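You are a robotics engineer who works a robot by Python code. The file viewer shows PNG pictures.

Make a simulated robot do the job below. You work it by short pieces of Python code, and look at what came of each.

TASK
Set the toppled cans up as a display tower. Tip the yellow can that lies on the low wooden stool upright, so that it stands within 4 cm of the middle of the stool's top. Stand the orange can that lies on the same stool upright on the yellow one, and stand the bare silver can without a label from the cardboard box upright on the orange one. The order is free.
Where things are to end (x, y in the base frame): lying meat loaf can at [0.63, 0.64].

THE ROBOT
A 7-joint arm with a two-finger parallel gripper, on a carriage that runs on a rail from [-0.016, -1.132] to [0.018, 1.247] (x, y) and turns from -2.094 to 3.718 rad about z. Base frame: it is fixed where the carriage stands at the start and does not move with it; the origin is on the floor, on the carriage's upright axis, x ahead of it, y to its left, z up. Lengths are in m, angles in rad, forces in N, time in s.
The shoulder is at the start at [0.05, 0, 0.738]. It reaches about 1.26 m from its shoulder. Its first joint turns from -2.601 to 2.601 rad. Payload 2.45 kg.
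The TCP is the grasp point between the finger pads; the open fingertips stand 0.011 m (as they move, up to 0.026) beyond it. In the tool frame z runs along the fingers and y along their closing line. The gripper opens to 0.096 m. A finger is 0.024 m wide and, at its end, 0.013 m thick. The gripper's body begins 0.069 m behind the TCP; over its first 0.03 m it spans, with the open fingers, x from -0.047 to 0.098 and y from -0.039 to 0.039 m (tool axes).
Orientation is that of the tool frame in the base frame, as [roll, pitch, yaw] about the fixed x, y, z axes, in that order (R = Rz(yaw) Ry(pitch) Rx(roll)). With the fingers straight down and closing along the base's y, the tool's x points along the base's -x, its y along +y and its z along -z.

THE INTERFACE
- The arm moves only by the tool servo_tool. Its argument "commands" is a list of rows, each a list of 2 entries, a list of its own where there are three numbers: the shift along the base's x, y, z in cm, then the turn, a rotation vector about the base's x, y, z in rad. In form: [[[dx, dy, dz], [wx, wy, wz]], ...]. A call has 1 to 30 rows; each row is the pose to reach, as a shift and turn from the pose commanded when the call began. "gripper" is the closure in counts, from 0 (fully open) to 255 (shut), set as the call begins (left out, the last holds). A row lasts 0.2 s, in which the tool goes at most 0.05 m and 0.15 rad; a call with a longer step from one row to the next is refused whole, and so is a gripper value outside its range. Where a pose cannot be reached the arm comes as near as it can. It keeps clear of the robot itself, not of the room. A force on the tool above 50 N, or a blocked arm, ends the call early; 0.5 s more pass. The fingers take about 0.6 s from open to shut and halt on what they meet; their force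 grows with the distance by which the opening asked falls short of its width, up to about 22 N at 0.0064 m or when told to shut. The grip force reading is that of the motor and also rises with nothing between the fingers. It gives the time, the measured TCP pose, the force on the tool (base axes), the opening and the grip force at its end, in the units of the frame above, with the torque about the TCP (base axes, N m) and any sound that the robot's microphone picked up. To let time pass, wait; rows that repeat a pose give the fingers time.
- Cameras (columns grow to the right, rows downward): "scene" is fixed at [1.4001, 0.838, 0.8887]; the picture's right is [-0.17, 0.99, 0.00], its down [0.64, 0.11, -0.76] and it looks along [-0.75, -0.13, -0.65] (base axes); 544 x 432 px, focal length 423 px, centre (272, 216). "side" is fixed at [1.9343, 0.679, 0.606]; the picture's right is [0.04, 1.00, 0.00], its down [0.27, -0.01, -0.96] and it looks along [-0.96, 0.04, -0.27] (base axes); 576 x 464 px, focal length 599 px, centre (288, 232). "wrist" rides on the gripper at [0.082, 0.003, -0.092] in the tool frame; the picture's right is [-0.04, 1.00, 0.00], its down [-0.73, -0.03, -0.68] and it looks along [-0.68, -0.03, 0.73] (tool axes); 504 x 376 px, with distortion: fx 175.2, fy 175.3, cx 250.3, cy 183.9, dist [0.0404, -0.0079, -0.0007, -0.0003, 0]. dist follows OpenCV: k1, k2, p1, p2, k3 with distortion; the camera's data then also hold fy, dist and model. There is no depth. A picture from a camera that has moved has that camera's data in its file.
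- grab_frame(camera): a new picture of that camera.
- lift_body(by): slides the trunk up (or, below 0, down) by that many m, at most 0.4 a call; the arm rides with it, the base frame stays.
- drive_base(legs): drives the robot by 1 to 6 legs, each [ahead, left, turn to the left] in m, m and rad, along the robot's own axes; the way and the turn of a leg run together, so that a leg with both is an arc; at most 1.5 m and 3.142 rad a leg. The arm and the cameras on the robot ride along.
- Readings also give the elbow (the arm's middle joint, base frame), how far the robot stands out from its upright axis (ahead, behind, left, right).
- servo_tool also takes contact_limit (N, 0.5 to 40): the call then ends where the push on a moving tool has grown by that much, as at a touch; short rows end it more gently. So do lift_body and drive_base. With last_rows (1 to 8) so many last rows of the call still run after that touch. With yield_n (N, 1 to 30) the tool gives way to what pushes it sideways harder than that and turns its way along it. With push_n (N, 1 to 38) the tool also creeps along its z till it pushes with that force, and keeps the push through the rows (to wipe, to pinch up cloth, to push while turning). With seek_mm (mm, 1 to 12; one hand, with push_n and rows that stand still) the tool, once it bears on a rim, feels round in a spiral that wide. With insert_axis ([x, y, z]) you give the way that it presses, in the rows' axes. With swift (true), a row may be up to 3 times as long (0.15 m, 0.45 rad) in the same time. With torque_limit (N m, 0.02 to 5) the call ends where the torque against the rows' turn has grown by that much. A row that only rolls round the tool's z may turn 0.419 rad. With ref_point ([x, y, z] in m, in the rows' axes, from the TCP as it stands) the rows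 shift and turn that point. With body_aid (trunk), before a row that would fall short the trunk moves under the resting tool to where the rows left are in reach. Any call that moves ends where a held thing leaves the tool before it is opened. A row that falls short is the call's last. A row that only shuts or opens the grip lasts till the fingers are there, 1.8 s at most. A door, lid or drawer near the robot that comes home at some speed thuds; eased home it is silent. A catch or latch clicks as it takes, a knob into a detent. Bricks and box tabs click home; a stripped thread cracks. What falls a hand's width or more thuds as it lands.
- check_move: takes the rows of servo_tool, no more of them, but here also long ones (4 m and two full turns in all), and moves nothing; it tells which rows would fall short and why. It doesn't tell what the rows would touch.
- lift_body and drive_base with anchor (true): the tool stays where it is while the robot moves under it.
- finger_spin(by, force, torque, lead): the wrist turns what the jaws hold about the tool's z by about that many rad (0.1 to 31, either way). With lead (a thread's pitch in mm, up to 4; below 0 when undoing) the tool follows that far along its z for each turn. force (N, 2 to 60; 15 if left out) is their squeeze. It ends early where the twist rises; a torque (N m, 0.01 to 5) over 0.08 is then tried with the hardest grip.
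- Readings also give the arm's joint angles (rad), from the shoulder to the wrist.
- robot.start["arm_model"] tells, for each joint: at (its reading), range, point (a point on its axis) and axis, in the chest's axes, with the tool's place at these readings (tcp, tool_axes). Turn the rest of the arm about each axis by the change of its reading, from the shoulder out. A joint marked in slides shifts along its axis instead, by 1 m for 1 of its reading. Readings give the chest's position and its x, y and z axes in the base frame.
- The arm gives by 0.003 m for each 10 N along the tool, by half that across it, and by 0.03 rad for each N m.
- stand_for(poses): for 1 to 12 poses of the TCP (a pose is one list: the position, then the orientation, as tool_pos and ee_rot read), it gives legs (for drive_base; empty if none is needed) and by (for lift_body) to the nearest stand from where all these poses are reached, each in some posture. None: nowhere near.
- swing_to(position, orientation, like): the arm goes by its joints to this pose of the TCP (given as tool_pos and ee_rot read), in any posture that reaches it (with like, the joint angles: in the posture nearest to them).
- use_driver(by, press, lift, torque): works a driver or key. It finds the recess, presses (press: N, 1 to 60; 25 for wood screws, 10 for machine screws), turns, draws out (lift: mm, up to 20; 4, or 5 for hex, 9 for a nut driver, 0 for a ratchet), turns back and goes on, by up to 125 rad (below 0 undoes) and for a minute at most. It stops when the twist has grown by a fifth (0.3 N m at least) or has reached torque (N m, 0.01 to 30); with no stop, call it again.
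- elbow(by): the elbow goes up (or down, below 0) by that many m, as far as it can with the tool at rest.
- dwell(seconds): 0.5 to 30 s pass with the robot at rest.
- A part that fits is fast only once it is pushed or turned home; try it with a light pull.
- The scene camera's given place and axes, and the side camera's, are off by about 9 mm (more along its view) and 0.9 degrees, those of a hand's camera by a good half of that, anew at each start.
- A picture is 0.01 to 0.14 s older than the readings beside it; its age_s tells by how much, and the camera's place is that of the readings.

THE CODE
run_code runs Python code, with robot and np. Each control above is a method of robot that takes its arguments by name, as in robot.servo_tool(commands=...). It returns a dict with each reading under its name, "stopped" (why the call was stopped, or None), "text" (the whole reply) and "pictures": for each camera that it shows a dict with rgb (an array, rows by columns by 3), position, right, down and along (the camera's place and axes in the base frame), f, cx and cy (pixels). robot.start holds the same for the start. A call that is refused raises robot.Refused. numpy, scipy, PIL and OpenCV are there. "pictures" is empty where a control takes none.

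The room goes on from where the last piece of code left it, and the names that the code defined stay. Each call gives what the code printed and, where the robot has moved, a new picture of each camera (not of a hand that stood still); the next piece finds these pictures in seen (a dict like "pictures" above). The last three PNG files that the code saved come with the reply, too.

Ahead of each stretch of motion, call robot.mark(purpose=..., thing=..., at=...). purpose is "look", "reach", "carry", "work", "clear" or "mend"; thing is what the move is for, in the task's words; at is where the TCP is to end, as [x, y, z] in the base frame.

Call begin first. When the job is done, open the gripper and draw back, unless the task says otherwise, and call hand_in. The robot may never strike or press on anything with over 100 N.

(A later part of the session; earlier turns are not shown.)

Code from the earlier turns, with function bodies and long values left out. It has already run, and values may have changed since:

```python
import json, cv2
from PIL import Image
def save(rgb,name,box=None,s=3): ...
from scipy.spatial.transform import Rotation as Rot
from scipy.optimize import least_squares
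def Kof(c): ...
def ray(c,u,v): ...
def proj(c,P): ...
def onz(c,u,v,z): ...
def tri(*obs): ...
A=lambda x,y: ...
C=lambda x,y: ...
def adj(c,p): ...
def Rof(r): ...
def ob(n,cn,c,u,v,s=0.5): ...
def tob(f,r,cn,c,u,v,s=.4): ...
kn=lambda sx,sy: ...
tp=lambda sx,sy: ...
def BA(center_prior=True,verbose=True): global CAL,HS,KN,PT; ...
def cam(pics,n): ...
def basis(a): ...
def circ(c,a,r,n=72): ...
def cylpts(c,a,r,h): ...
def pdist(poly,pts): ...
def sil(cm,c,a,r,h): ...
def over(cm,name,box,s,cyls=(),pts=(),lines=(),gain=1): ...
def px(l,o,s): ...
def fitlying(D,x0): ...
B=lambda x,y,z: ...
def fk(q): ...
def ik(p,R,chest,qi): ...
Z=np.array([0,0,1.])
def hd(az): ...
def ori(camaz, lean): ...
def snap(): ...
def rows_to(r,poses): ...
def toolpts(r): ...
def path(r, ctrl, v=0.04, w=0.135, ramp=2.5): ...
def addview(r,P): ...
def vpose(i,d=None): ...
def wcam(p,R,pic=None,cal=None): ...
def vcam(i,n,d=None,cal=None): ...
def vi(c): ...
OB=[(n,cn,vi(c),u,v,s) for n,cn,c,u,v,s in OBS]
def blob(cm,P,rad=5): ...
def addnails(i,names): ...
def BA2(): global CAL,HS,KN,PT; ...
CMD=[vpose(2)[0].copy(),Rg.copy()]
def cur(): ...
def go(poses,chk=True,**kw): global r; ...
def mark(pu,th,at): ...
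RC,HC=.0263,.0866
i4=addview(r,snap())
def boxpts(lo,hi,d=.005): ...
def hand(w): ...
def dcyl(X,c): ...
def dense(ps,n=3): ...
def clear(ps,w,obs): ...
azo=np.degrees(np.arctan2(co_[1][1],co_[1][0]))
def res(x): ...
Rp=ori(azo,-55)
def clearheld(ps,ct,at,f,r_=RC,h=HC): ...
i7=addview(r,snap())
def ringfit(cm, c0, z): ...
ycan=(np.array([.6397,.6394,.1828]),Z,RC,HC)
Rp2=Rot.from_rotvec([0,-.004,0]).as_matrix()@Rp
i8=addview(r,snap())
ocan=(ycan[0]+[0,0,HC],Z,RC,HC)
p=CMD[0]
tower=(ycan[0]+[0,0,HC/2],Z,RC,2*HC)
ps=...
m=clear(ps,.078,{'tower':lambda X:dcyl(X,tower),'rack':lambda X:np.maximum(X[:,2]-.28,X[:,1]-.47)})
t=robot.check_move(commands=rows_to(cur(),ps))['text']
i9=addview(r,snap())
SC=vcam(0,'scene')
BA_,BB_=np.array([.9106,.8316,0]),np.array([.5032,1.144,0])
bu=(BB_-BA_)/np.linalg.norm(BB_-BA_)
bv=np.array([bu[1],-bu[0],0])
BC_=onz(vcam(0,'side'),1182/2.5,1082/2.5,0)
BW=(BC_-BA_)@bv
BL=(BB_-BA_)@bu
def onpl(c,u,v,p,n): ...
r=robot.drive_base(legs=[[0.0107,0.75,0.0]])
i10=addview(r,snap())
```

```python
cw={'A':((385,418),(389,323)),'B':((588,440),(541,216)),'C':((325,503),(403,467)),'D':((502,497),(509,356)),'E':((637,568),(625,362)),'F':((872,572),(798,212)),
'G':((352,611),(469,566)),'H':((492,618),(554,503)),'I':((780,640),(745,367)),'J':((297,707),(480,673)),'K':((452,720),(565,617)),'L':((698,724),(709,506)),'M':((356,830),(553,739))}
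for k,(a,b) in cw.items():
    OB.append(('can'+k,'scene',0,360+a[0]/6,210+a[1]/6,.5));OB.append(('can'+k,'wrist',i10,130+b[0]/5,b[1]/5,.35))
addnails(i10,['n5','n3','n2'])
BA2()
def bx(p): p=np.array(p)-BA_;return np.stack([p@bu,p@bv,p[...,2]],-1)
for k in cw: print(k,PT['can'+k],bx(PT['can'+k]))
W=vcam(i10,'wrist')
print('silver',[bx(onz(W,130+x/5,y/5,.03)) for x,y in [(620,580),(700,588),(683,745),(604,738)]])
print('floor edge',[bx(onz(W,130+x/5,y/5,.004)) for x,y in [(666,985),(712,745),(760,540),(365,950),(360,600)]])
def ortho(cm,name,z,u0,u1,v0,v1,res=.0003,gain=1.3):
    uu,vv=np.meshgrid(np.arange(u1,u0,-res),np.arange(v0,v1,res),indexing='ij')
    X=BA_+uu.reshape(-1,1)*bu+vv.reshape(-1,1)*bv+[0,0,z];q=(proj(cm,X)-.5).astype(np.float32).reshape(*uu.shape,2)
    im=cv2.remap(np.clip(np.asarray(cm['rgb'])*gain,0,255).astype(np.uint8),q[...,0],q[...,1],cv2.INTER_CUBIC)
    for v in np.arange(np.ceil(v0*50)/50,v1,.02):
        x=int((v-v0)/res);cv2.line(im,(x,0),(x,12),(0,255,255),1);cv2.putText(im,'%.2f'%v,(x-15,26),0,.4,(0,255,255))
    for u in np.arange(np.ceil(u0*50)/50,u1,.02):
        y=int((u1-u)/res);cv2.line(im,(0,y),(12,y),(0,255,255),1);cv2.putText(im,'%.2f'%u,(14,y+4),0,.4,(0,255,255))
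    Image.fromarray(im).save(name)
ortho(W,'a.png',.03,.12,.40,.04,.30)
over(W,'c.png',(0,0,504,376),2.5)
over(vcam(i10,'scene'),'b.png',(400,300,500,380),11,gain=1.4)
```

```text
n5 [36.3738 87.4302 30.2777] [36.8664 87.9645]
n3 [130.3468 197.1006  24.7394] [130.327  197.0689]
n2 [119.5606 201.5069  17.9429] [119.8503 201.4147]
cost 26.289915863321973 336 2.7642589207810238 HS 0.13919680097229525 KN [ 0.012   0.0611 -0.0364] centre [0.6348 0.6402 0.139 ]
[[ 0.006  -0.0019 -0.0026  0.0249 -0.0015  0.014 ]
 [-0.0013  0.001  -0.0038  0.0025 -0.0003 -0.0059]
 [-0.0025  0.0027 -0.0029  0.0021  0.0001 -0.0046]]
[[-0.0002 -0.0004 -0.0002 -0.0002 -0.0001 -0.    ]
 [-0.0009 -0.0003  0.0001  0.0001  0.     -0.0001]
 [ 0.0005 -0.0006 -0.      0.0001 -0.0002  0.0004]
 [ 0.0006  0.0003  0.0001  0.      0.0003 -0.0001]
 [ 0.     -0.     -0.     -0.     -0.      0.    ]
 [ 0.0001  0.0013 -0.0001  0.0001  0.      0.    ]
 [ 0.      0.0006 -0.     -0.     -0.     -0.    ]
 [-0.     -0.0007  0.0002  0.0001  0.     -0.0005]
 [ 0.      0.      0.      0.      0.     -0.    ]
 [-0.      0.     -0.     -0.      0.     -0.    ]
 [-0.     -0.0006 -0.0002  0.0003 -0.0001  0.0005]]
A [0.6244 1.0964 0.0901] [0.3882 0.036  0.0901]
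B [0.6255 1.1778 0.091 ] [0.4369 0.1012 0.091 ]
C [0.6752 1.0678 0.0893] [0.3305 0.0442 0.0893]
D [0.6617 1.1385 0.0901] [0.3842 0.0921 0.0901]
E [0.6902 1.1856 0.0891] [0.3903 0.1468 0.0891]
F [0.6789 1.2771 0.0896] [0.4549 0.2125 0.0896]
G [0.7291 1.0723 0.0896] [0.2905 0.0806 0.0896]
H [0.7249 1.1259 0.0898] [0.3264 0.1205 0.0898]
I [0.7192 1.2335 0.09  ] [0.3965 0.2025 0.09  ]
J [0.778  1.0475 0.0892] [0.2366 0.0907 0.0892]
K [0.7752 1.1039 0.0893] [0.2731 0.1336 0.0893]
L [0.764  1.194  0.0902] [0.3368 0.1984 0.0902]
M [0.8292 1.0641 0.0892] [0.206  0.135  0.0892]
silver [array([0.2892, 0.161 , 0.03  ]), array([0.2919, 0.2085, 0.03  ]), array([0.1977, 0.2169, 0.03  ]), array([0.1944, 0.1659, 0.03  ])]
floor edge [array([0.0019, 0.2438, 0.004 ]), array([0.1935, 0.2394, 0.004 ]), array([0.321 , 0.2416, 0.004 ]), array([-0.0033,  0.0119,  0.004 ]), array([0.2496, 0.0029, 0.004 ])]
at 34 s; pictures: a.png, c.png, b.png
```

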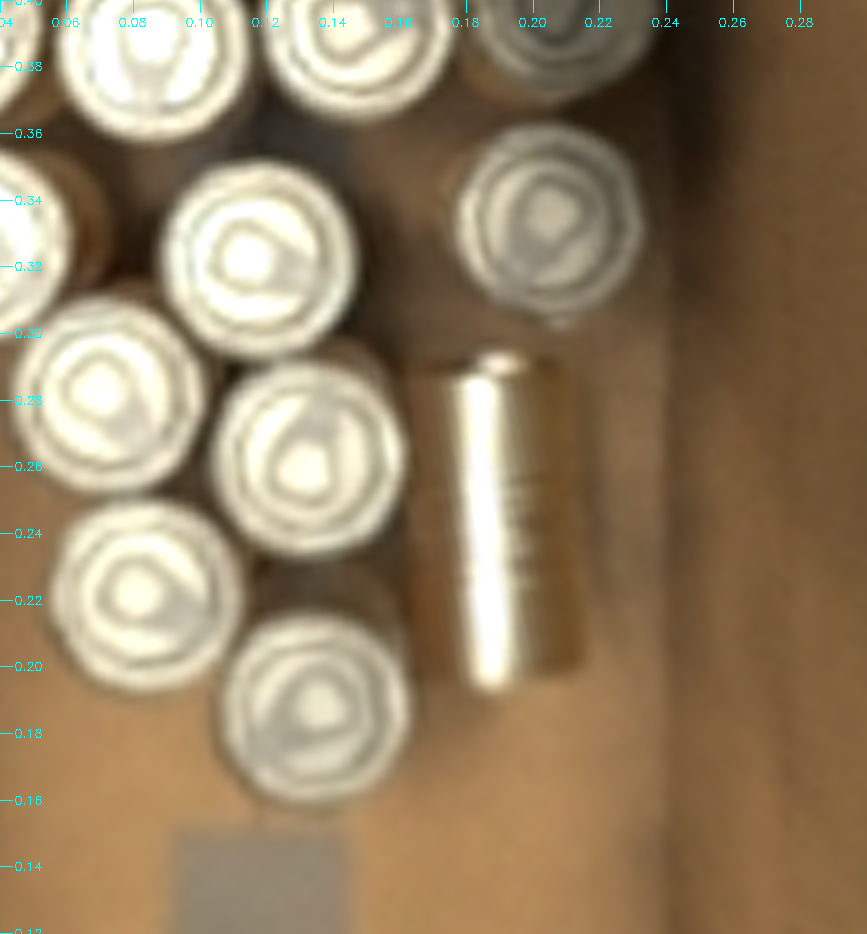

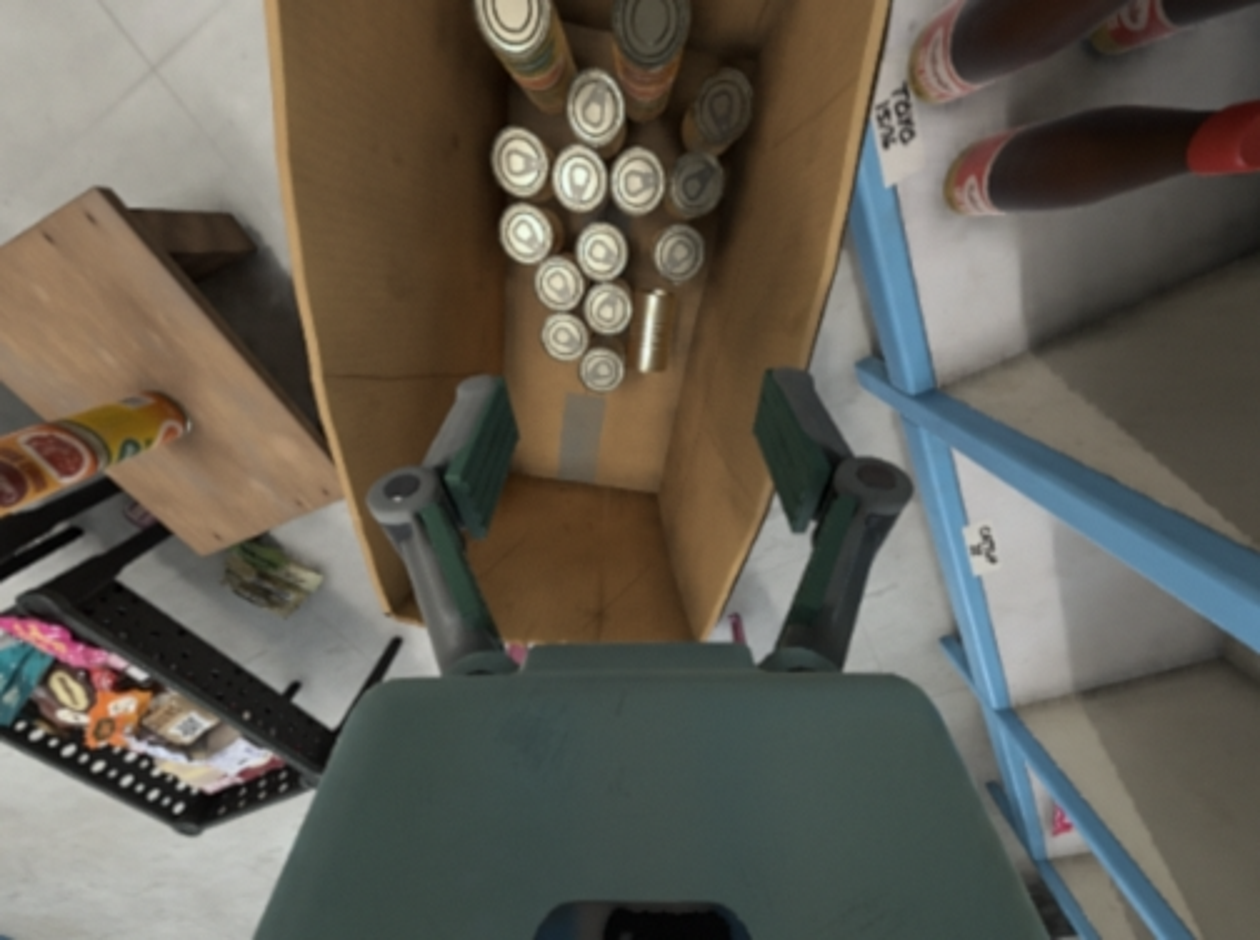

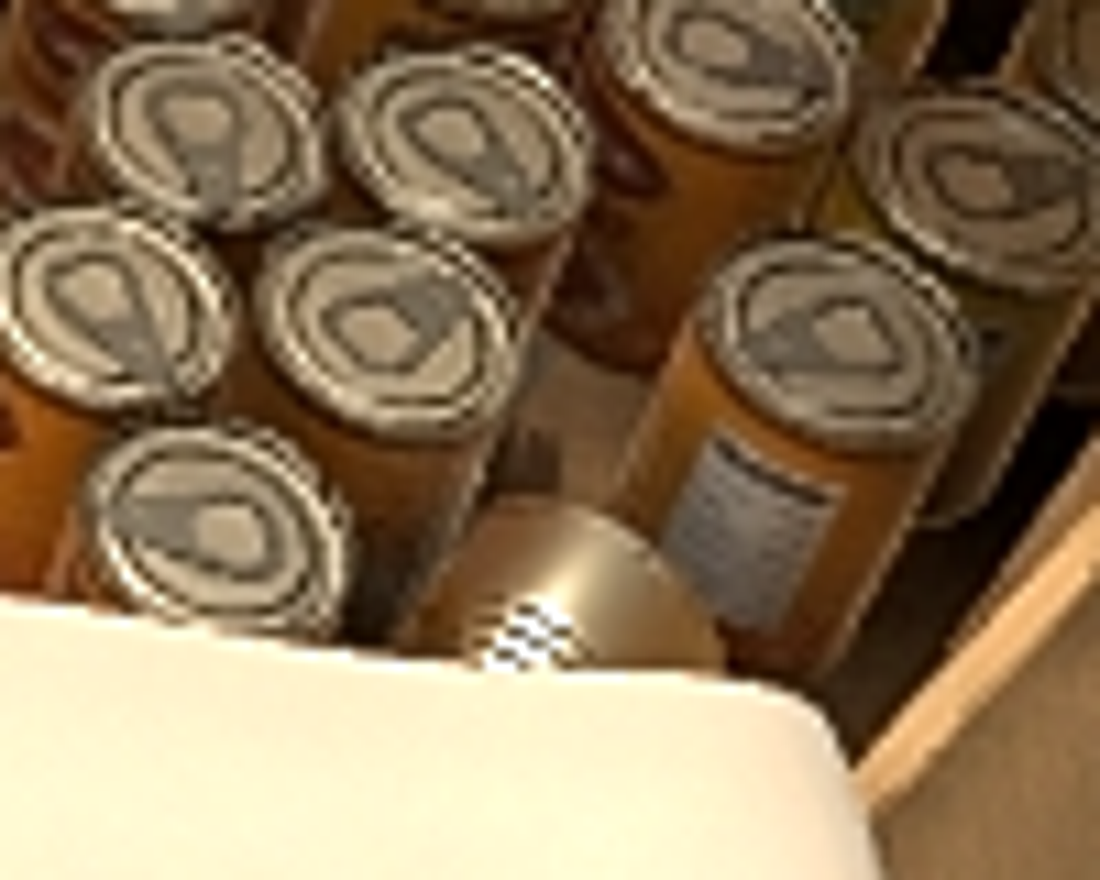

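```python
SC=vcam(0,'scene');W=vcam(i10,'wrist')
def curve3(wpts,spts):
    sp=np.array(spts,float)/2.5;t=np.linspace(0,len(sp)-1,400);S_=np.c_[np.interp(t,range(len(sp)),sp[:,0]),np.interp(t,range(len(sp)),sp[:,1])];out=[]
    for x,y in wpts:
        c=[tri((W,x/2.5,y/2.5),(SC,u,v)) for u,v in S_];p,e=min(c,key=lambda a:a[1][0]);print(p,bx(p),e[0]);out.append(p)
    return np.array(out)
print('right');RRIM=curve3([(881,5),(850,180),(828,270),(806,350),(768,495),(735,570),(705,638)],[(1195,930),(1240,885),(1278,840),(1315,780),(1360,702)])
print('left');LRIM=curve3([(270,5),(283,150),(303,290),(320,390),(350,505),(388,610)],[(790,718),(860,645),(930,576),(1000,523),(1070,481),(1120,459),(1160,452)])
print('post',bx(onz(W,868/2.5,372/2.5,0)),onz(W,868/2.5,372/2.5,0))
sw=px([(619,582),(660,576),(701,586),(692,665),(683,744),(640,748),(604,739),(611,660)],(130,0),5)
ss=px([(400,632),(445,560),(490,500),(550,497),(630,527),(700,600),(727,660)],(400,300),11)
def res(x):
    c=np.array([x[0],x[1],.003+x[3]]);return np.r_[pdist(sil(W,c,hd(x[2]),x[3],x[4]),sw),pdist(sil(SC,c,hd(x[2]),x[3],x[4]),ss)]
s=least_squares(res,[.83,1.13,145,.026,.092],x_scale=[1,1,1000,1,1]);x=s.x;print(x,s.fun.std());scan=(np.array([x[0],x[1],.003+x[3]]),hd(x[2]),x[3],x[4]);print(bx(scan[0]),np.degrees(np.arctan2(bu[1],bu[0])))
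over(W,'a.png',(225,95,295,170),14,[scan],gain=1.1)
over(vcam(i4,'side'),'b.png',(130,0,350,280),4.5)
over(vcam(1,'side'),'c.png',(170,0,310,110),8)
```

```text
right
[0.6892 1.337  0.1983] [0.4833 0.2663 0.1983] 0.017
[0.7615 1.28   0.2661] [0.3912 0.2651 0.2661] 0.0081
[0.7962 1.2506 0.2991] [0.3457 0.2629 0.2991] 0.0021
[0.8317 1.2246 0.31  ] [0.3018 0.2639 0.31  ] 0.0
[0.9166 1.1674 0.3152] [0.1995 0.2701 0.3152] 0.0
[0.9779 1.1187 0.3069] [0.1213 0.2688 0.3069] 0.0
[1.0218 1.075  0.3235] [0.0599 0.2608 0.3235] 0.0048
left
[0.582  1.0697 0.3341] [ 0.4057 -0.011   0.3341] 0.0
[0.5741 0.9818 0.2294] [ 0.3584 -0.0855  0.2294] 0.0
[0.6542 0.9654 0.2896] [ 0.2849 -0.0498  0.2896] 0.0
[0.7065 0.9368 0.3049] [ 0.226  -0.0407  0.3049] 0.0
[0.7797 0.8989 0.3168] [ 0.1448 -0.0263  0.3168] 0.0
[0.7766 1.0482 0.4864] [0.2381 0.0903 0.4864] 0.0
post [0.23   0.4863 0.    ] [1.024  1.3574 0.    ]
[  0.8303   1.13   145.0153   0.0265   0.0938] 0.327965741158253
[0.2453 0.188  0.0295] 142.5185063076549
at 34 s; pictures: a.png, b.png, c.png
```

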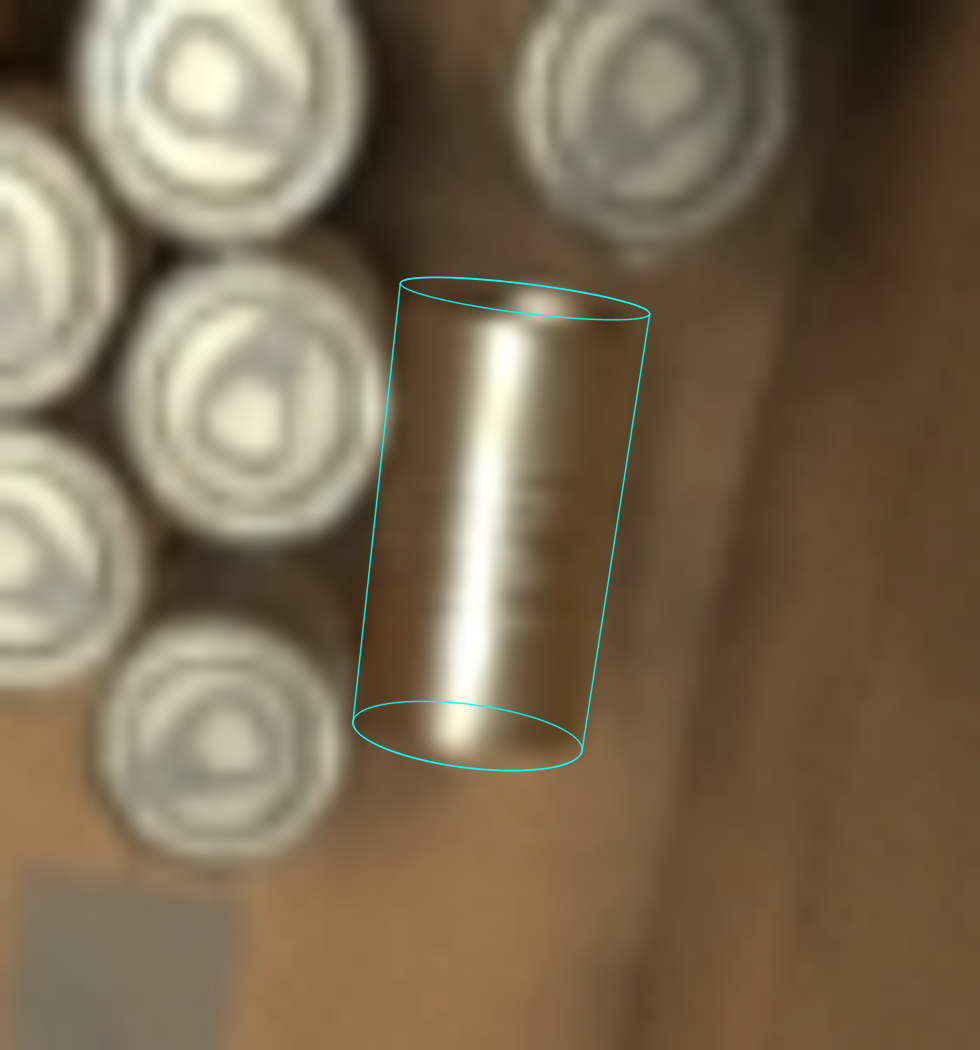

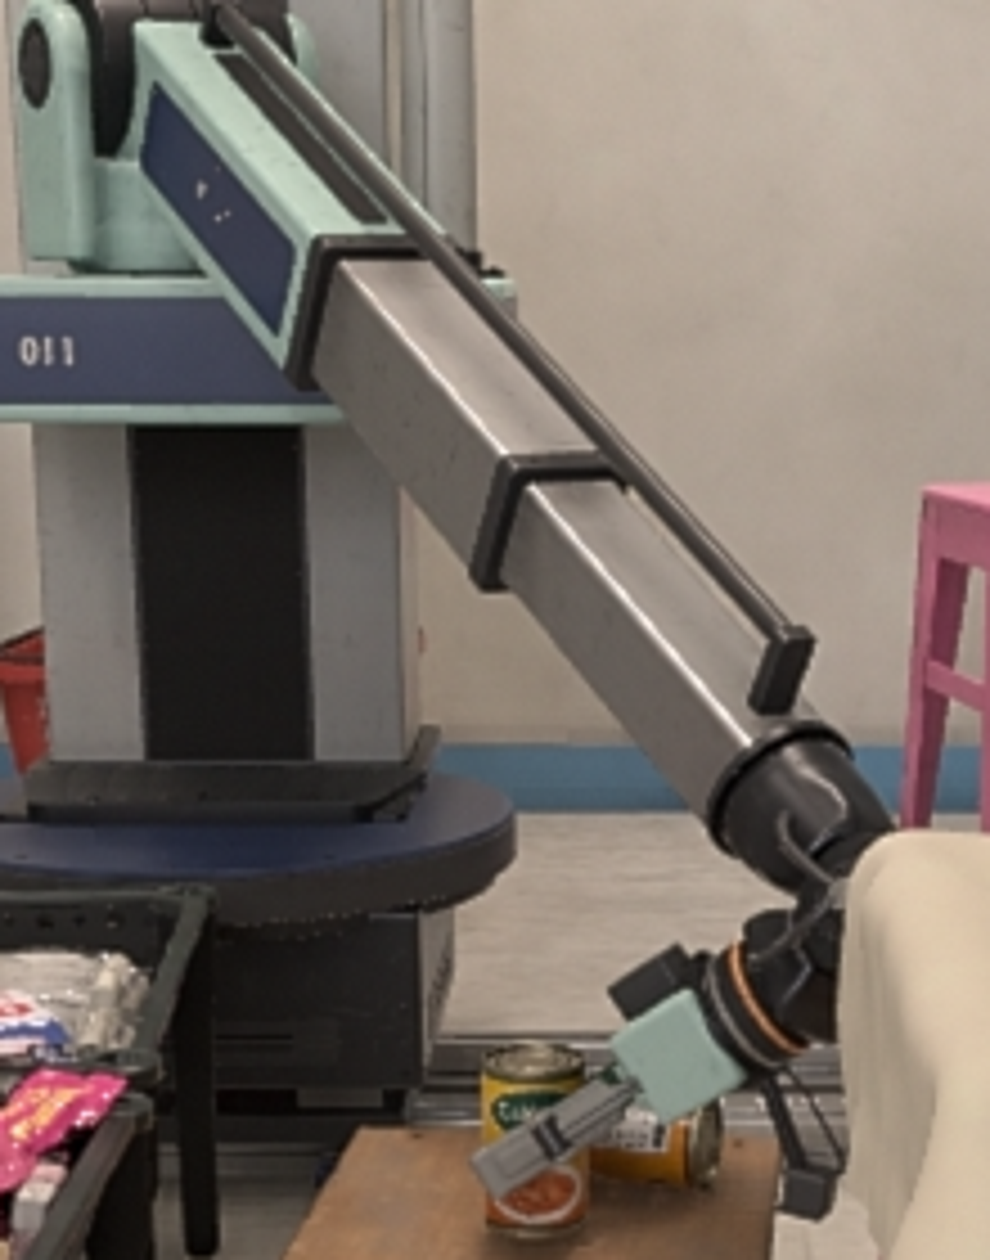

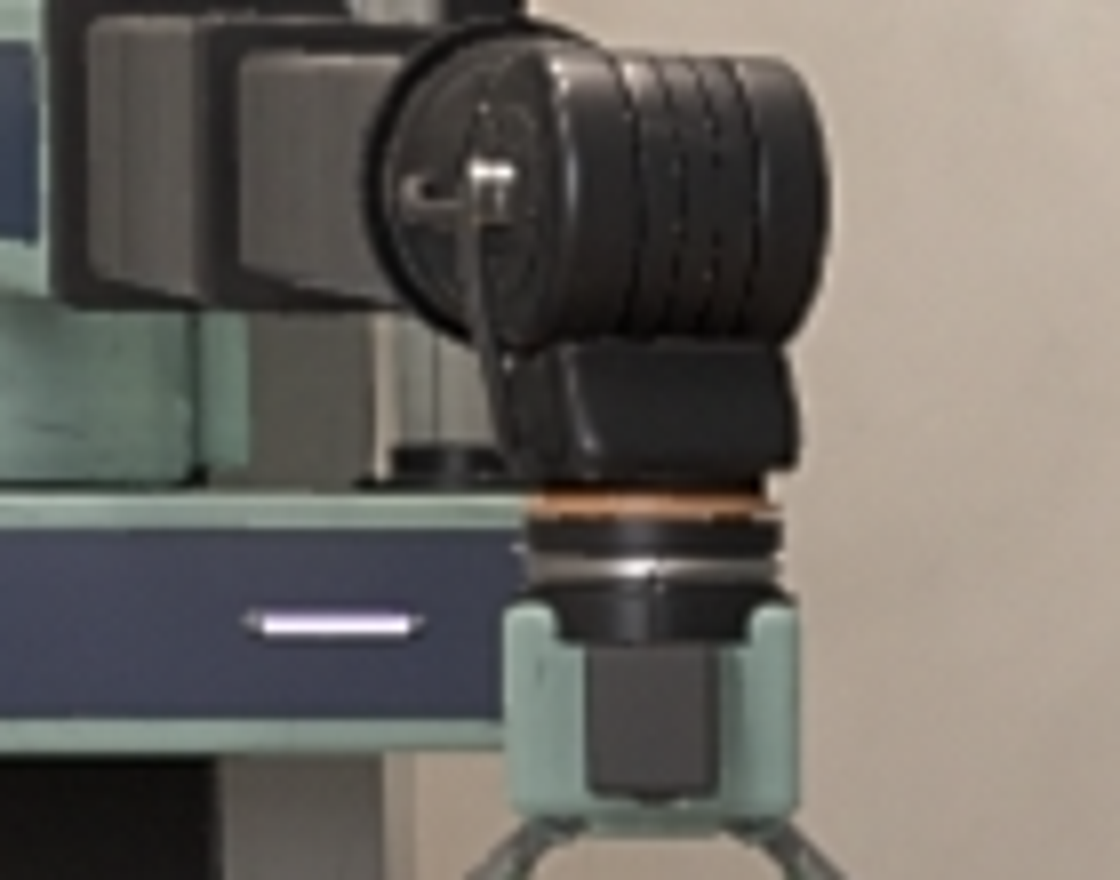

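```python
def ub(u,v,z): return BA_+u*bu+v*bv+z*Z
BC={k:(np.r_[PT['can'+k][:2],.047],Z,RC,.088) for k in cw}
for k,(x,y) in {'T1':(560,188),'T2':(791,293)}.items():
    q=onz(SC,360+x/6,210+y/6,.176);BC[k]=(np.r_[q[:2],.09],Z,RC,.176)
def dcans(X): return np.min([dcyl(X,c) for c in BC.values()],0)
def dbox(X,flare=.018):
    b=bx(X);f=flare*np.clip(b[:,2]/.32,0,1);q=np.c_[np.abs(b[:,0]-BL/2)-BL/2+.003,np.abs(b[:,1]-.1235)-.1205-f]
    d=np.abs(np.linalg.norm(np.maximum(q,0),axis=1)+np.minimum(q.max(1),0))-.003
    return np.where(b[:,2]>.35,np.hypot(np.maximum(d,0),b[:,2]-.35),d)
def armpts(p,R):
    sh=np.array(r['chest position'])+.05*np.array(r['chest axes'][0]);w=p-.2166*R[:,2];a,e,f=basis(sh-w);L=np.linalg.norm(sh-w)
    sq=np.array([[i,j] for i in np.linspace(-1,1,5) for j in np.linspace(-1,1,5) if max(abs(i),abs(j))==1])
    return np.vstack([w+a*t+(sq[:,:1]*e+sq[:,1:]*f)*(.037 if t<.1+(L-.46)/2 else .046) for t in np.arange(0,.6,.01)])
def cleararm(ps,f=dbox):
    d=np.array([f(armpts(p,R)).min() for p,R in ps]);print('arm',np.round(d*1000).astype(int));return d.min()
CMD[:]=list(vpose(i10))
azs=145.;Rs=ori(azs,0);ptouch=scan[0]+[0,0,.0255+.026]
ps=path(cur(),[(ub(.25,.175,.36),Rs),(ptouch+[0,0,.12],Rs),(ptouch+[0,0,.04],Rs)],v=.04)
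m=min(clear(ps,.014,{'cans':dcans,'box':dbox}),cleararm(ps))
fut=[(ptouch,Rs),(ptouch-.11*hd(azs),Rs),(scan[0]-.11*hd(azs)+[0,0,.006],Rs)]
cleararm(fut);print(robot.check_move(commands=rows_to(cur(),fut))['text'])
assert m>0
mark("reach","bare silver can",ptouch);go(ps,gripper=218)
i11=addview(r,snap())
over(vcam(i11,'wrist'),'c.png',(100,10,400,290),4,[scan]+[BC[k] for k in 'KML'],gain=1.2)
```

```text
cans [295 279 260 242 214 178 142 105  69  34  15  11]
box [113  94  74  65  54  41  36  32  27   9   7   7]
arm [292 271 240 208 174 141 108  79  58  45  37  34]
arm [29 24 22]
every row is in reach
12 rows; stopped: None | pos [0.8307, 1.1302, 0.1209] err [ 0.371  0.2   -0.078] rot err [ 0.0055 -0.0002 -0.0017] F [1.1, -1.2, -0.5] T [-0.01, 0.03, 0.01] w 0.0144 0.0 q [-0.031, 0.981, 0.225, 0.234, 0.003, -0.981, 0.609]
at 37 s; pictures: scene, wrist, side, c.png
```

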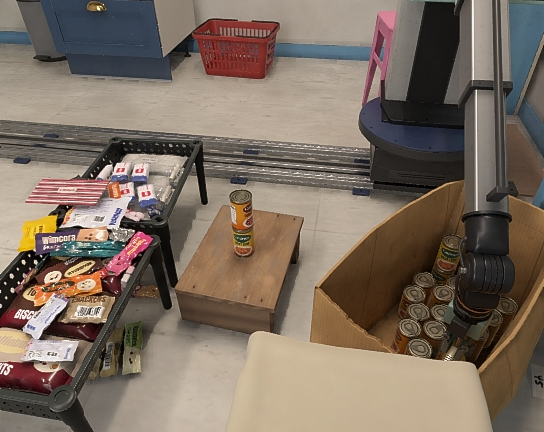

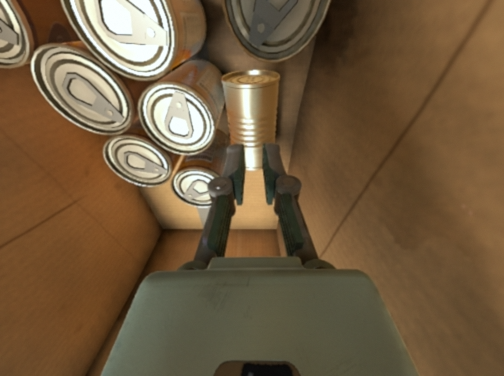

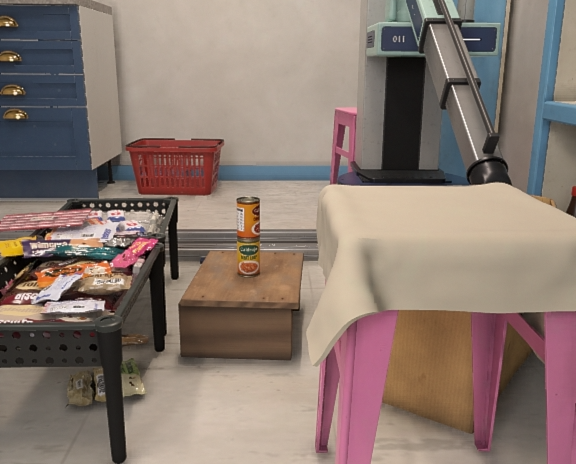

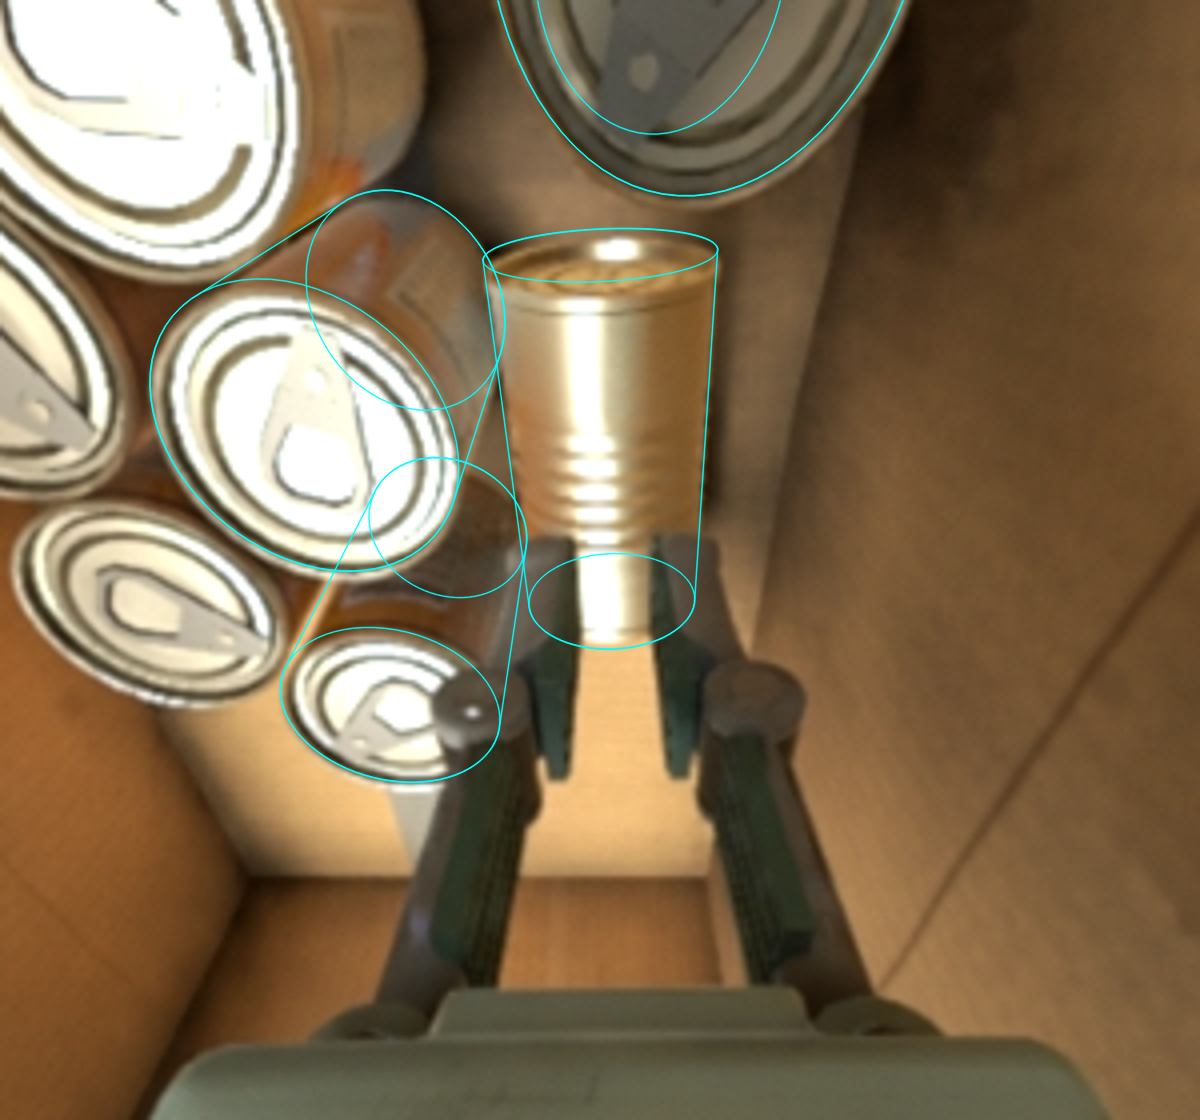

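```python
W11=vcam(i11,'wrist')
s11=px([(484,272),(520,246),(610,232),(690,238),(718,260),(711,380),(704,500),(502,400),(517,500),(610,645)],(100,10),4)
def res(x):
    c=np.array([x[0],x[1],.003+x[3]]);f=lambda cm,p:pdist(sil(cm,c,hd(x[2]),x[3],x[4]),p)
    return np.r_[f(W,sw)*.5,f(SC,ss)*.5,f(W11,s11)]
s=least_squares(res,[.83,1.13,145,.026,.092],x_scale=[1,1,1000,1,1]);x=s.x;print(x,s.fun.std());scan=(np.array([x[0],x[1],.003+x[3]]),hd(x[2]),x[3],x[4]);print(bx(scan[0]))
print('wall foot',[bx(onz(W11,100+a/4,10+b/4,.003)) for a,b in [(858,130),(790,450),(755,640),(708,876)]])
CMD[0]=vpose(i11)[0].copy();print('can in tool',Rs.T@(scan[0]-CMD[0]))
p=np.r_[scan[0][:2],0]+.002*hd(azs)
ps=[(p+[0,0,z],Rs) for z in (.11,.10,.092,.087,.084,.082,.080,.078,.076)]
clear(ps,.0144,{'cans':dcans,'box':dbox,'silver':lambda X:dcyl(X,scan)})
go(ps,contact_limit=4)
CMD[:]=[np.r_[p[:2],r['tool_pos'][2]],Rs]
i12=addview(r,snap())
over(vcam(i12,'wrist'),'c.png',(100,10,400,290),4,[scan])
```

```text
[  0.8304   1.1306 145.6244   0.0266   0.0913] 0.1761444386250449
[0.2456 0.1884 0.0296]
wall foot [array([0.3112, 0.2463, 0.003 ]), array([0.2352, 0.2453, 0.003 ]), array([0.1607, 0.2461, 0.003 ]), array([-0.0001,  0.2453,  0.003 ])]
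can in tool [ 0.0003 -0.0006  0.0908]
cans [10 10 10 10  9  8  7  5  4]
box [6 6 5 5 5 5 5 5 4]
silver [27 17 10  5  2  0 -2 -4 -6]
9 rows; stopped: stopped in row 8: the force on the tool changed by as much as was asked; the commanded pose now lies on the row's line, as far along as the tool got | pos [0.8285, 1.1322, 0.0839] err [-0.2177  0.4444  7.9   ] rot err [ 0.0038  0.001  -0.0017] F [-0.4, -0.3, 1.4] T [-0.03, 0.02, -0.03] w 0.0144 0.1 q [-0.033, 0.948, 0.236, 0.243, 0.003, -0.948, 0.611]
time: 39.7
tool_pos: [0.8285, 1.1322, 0.0839]
ee_rot: [3.139, -0.003, 2.529]
force: [-0.4, -0.3, 1.4]
torque: [-0.03, 0.02, -0.03]
width: 0.0144
grip_force: 0.1
joint angles: [-0.033, 0.948, 0.236, 0.243, 0.003, -0.948, 0.611]
elbow: [0.749, 1.1303, 0.3582]
joints allow a turn about the tool's z of: [2.269, -3.491]
trunk travel left (down, up): [-0.354, 0.356]
robot x, y, heading: [0.0133, 1.1306, -0.032]
stands out: [0.86, 0.267, 0.331, 2.477]
chest position: [0.0152, 1.1335, 0.8486]
chest axes: [[0.9995, -0.0319, 0.0], [0.0319, 0.9995, 0.0], [0.0, 0.0, 1.0]]
stopped in row 8: the force on the tool changed by as much as was asked; the commanded pose now lies on the row's line, as far along as the tool got
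at 40 s; pictures: scene, wrist, side, c.png
```

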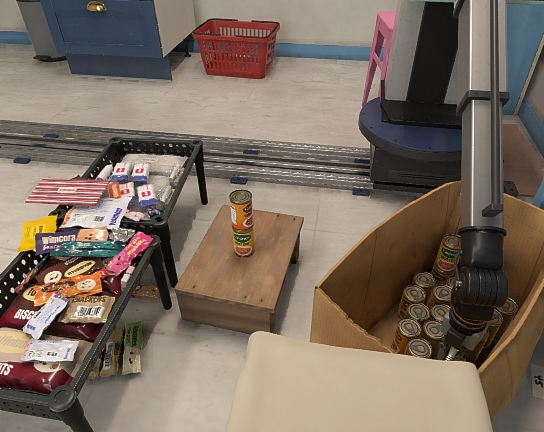

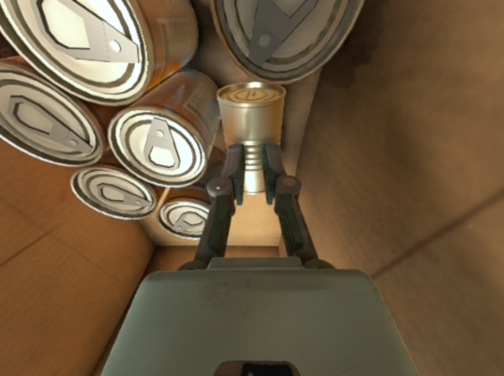

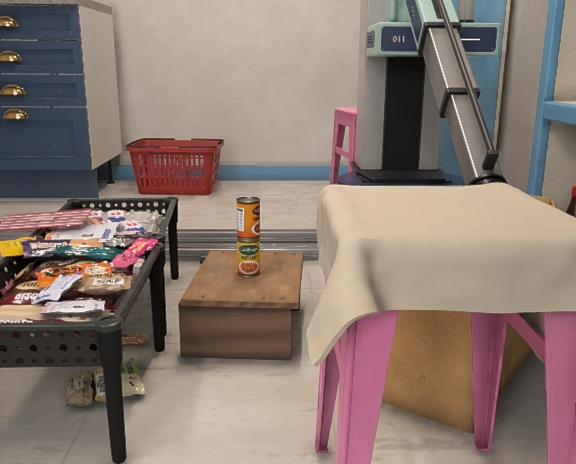

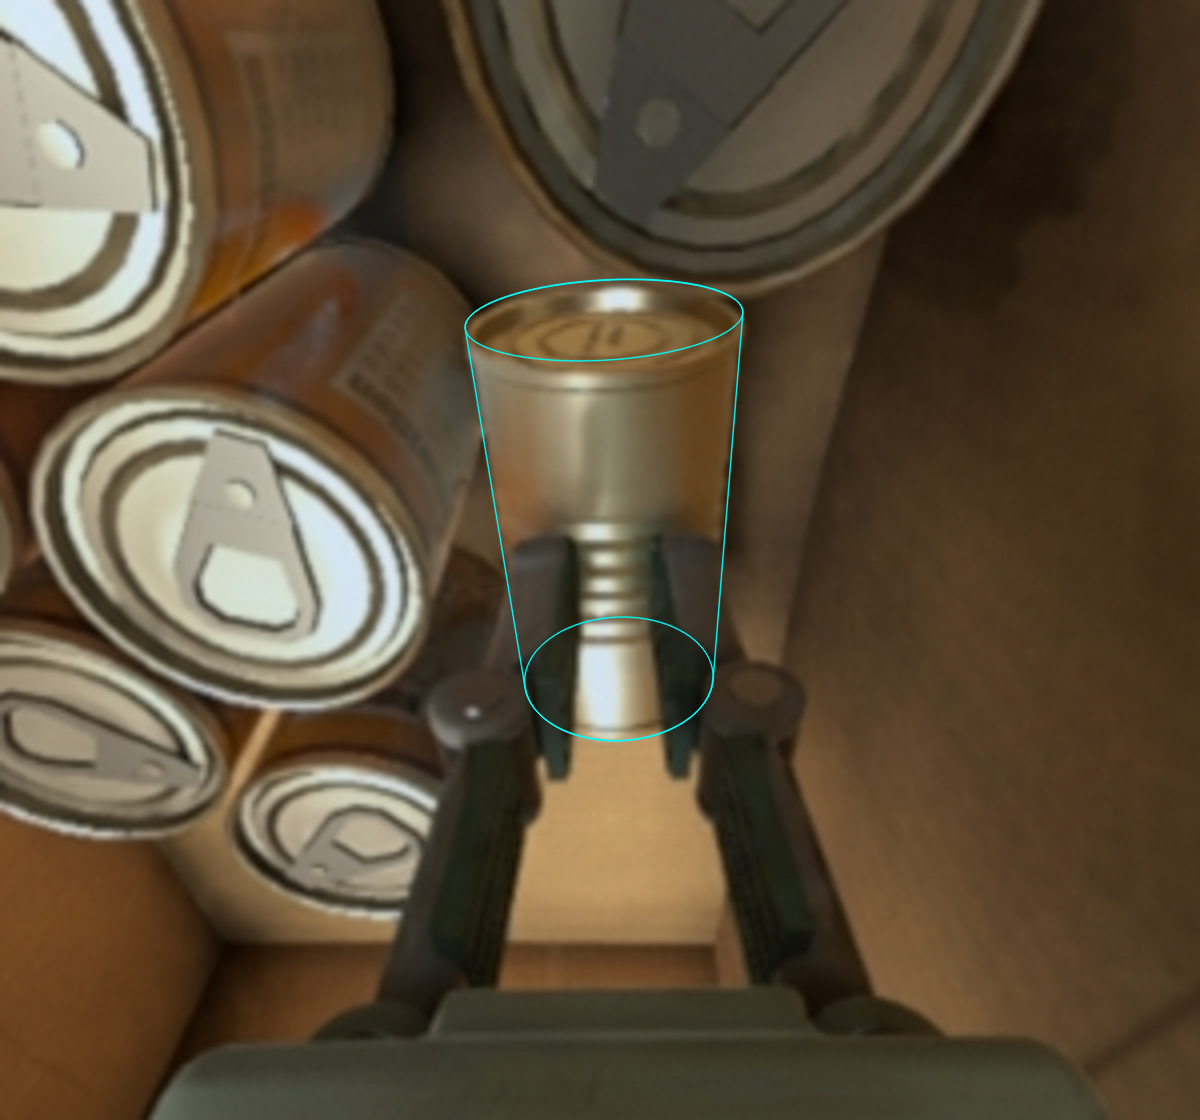

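```python
z0=CMD[0][2];b0=bx(CMD[0]);print(b0)
mark("work","bare silver can",ub(.142,.191,z0))
ps=[(ub(b0[0]-d,b0[1]+.06*d,z0),Rs) for d in (0,0.001,.004,.011,.020,.029,.035)]
go(ps,push_n=10);print(r['text'])
i13=addview(r,snap())
over(vcam(i13,'wrist'),'c.png',(100,10,400,290),4,[(scan[0]-.035*bu+.002*bv,)+scan[1:]]+[BC[k] for k in 'KML'])
```

```text
[0.2476 0.1884 0.0839]
7 rows; stopped: None | pos [0.8543, 1.1149, 0.0828] err [-3.4698  2.7756 -1.1   ] rot err [ 0.0047  0.0004 -0.0007] F [-3.3, 2.3, 9.2] T [-0.11, 0.1, -0.01] w 0.0144 0.5 q [-0.009, 0.963, 0.246, 0.255, 0.005, -0.965, 0.586]
time: 41.6
tool_pos: [0.8543, 1.1149, 0.0828]
ee_rot: [3.138, -0.003, 2.53]
force: [-3.3, 2.3, 9.2]
torque: [-0.11, 0.1, -0.01]
width: 0.0144
grip_force: 0.5
joint angles: [-0.009, 0.963, 0.246, 0.255, 0.005, -0.965, 0.586]
elbow: [0.7752, 1.1131, 0.3592]
joints allow a turn about the tool's z of: [2.269, -3.491]
trunk travel left (down, up): [-0.354, 0.356]
robot x, y, heading: [0.0133, 1.1306, -0.032]
stands out: [0.888, 0.267, 0.331, 2.477]
chest position: [0.0148, 1.1335, 0.8487]
chest axes: [[0.9995, -0.0319, 0.0007], [0.0319, 0.9995, 0.0], [-0.0007, 0.0, 1.0]]
at 42 s; pictures: scene, wrist, side, c.png
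```

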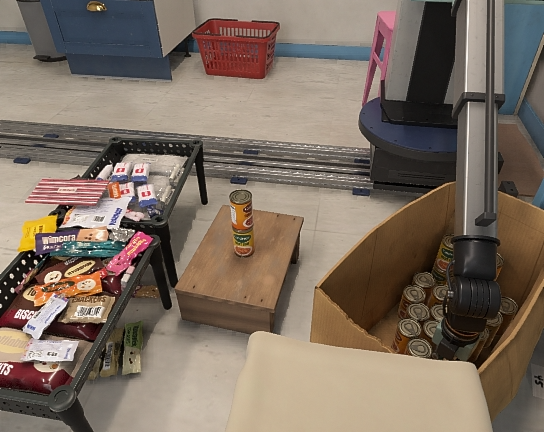

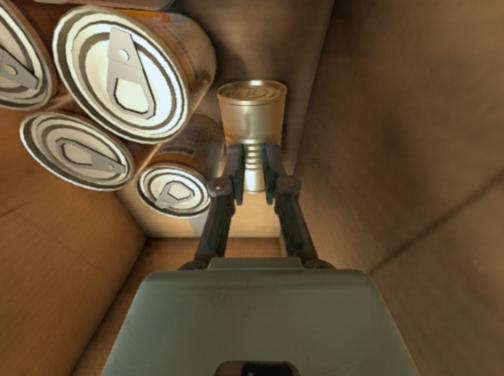

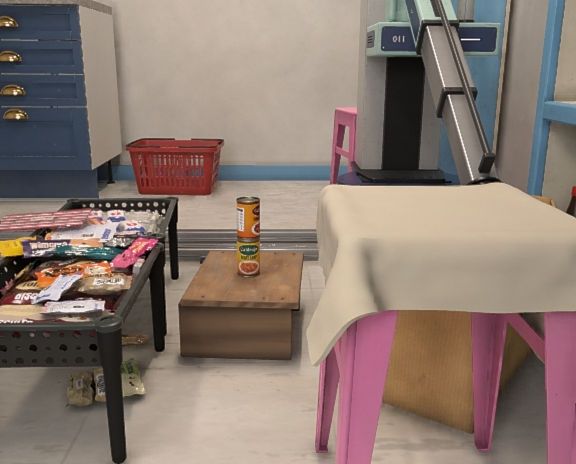

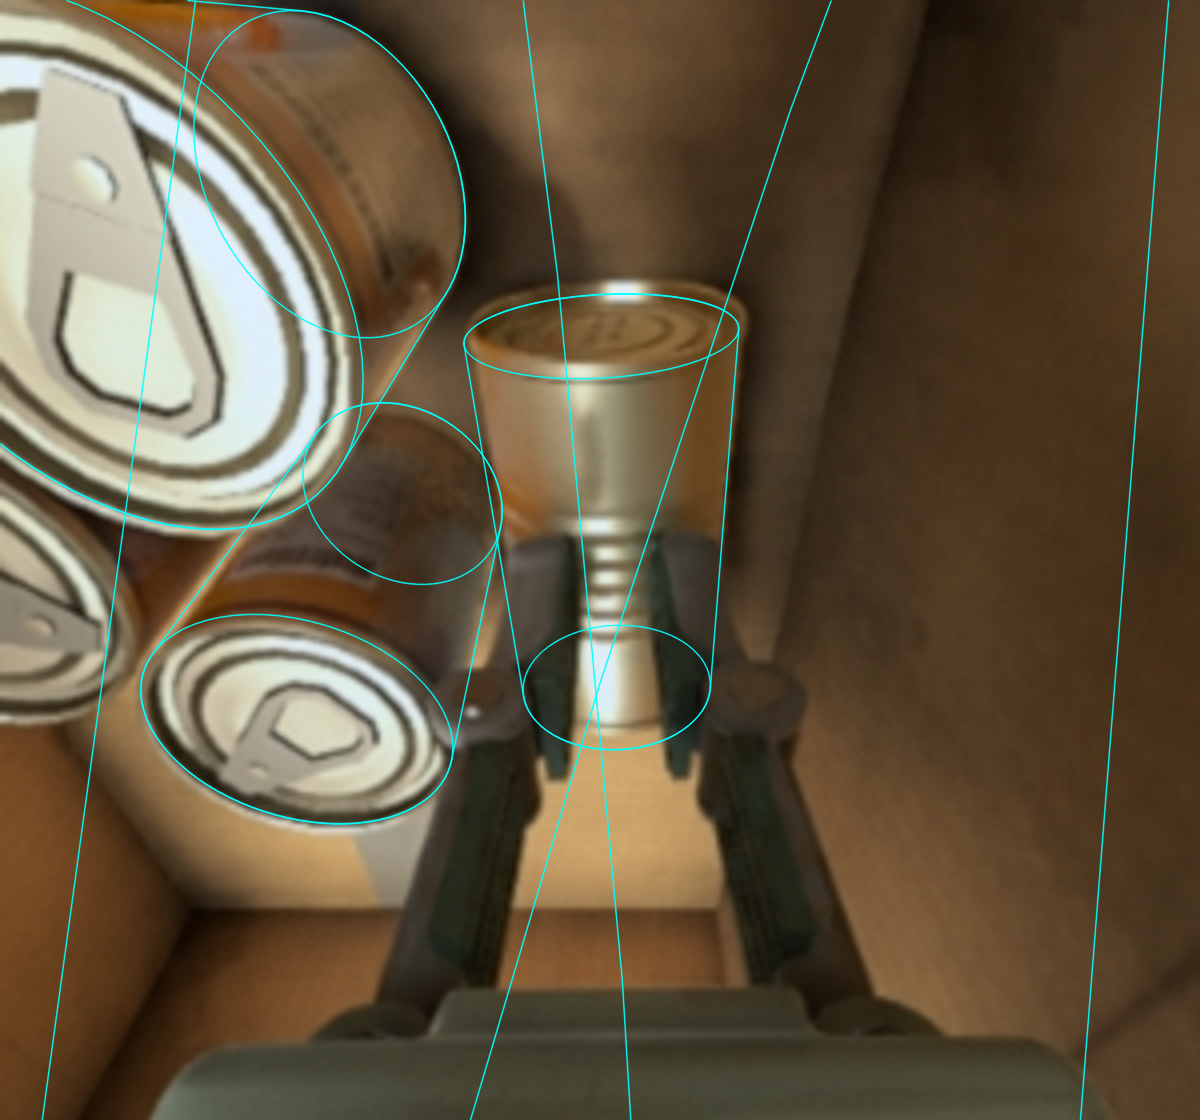

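```python
b0=bx(CMD[0])
ps=[(ub(b0[0]-d,b0[1]+min(.001,.03*d),z0),Rs) for d in (.005,.015,.028,.042,.055,.066,.073,.075)]
go(ps,push_n=8)
i14=addview(r,snap())
p14,R14=vpose(i14);p12,R12=vpose(i12);print(bx(p14))
sc2=(np.r_[(scan[0]+p14-p12+.001*bu)[:2],scan[0][2]],)+scan[1:]
over(vcam(i14,'wrist'),'c.png',(100,10,400,290),4,[sc2]+[BC[k] for k in 'M'])
over(vcam(i14,'wrist'),'a.png',(200,65,310,205),8)
```

```text
8 rows; stopped: None | pos [0.9162, 1.0698, 0.084] err [-1.6946  2.52    0.1   ] rot err [ 0.0058  0.002  -0.0017] F [-2.3, 2.0, 7.7] T [0.03, 0.03, 0.03] w 0.0144 0.7 q [0.042, 0.998, 0.272, 0.281, 0.005, -1.0, 0.536]
[0.1397 0.1921 0.0845]
at 44 s; pictures: scene, wrist, side, c.png, a.png
```

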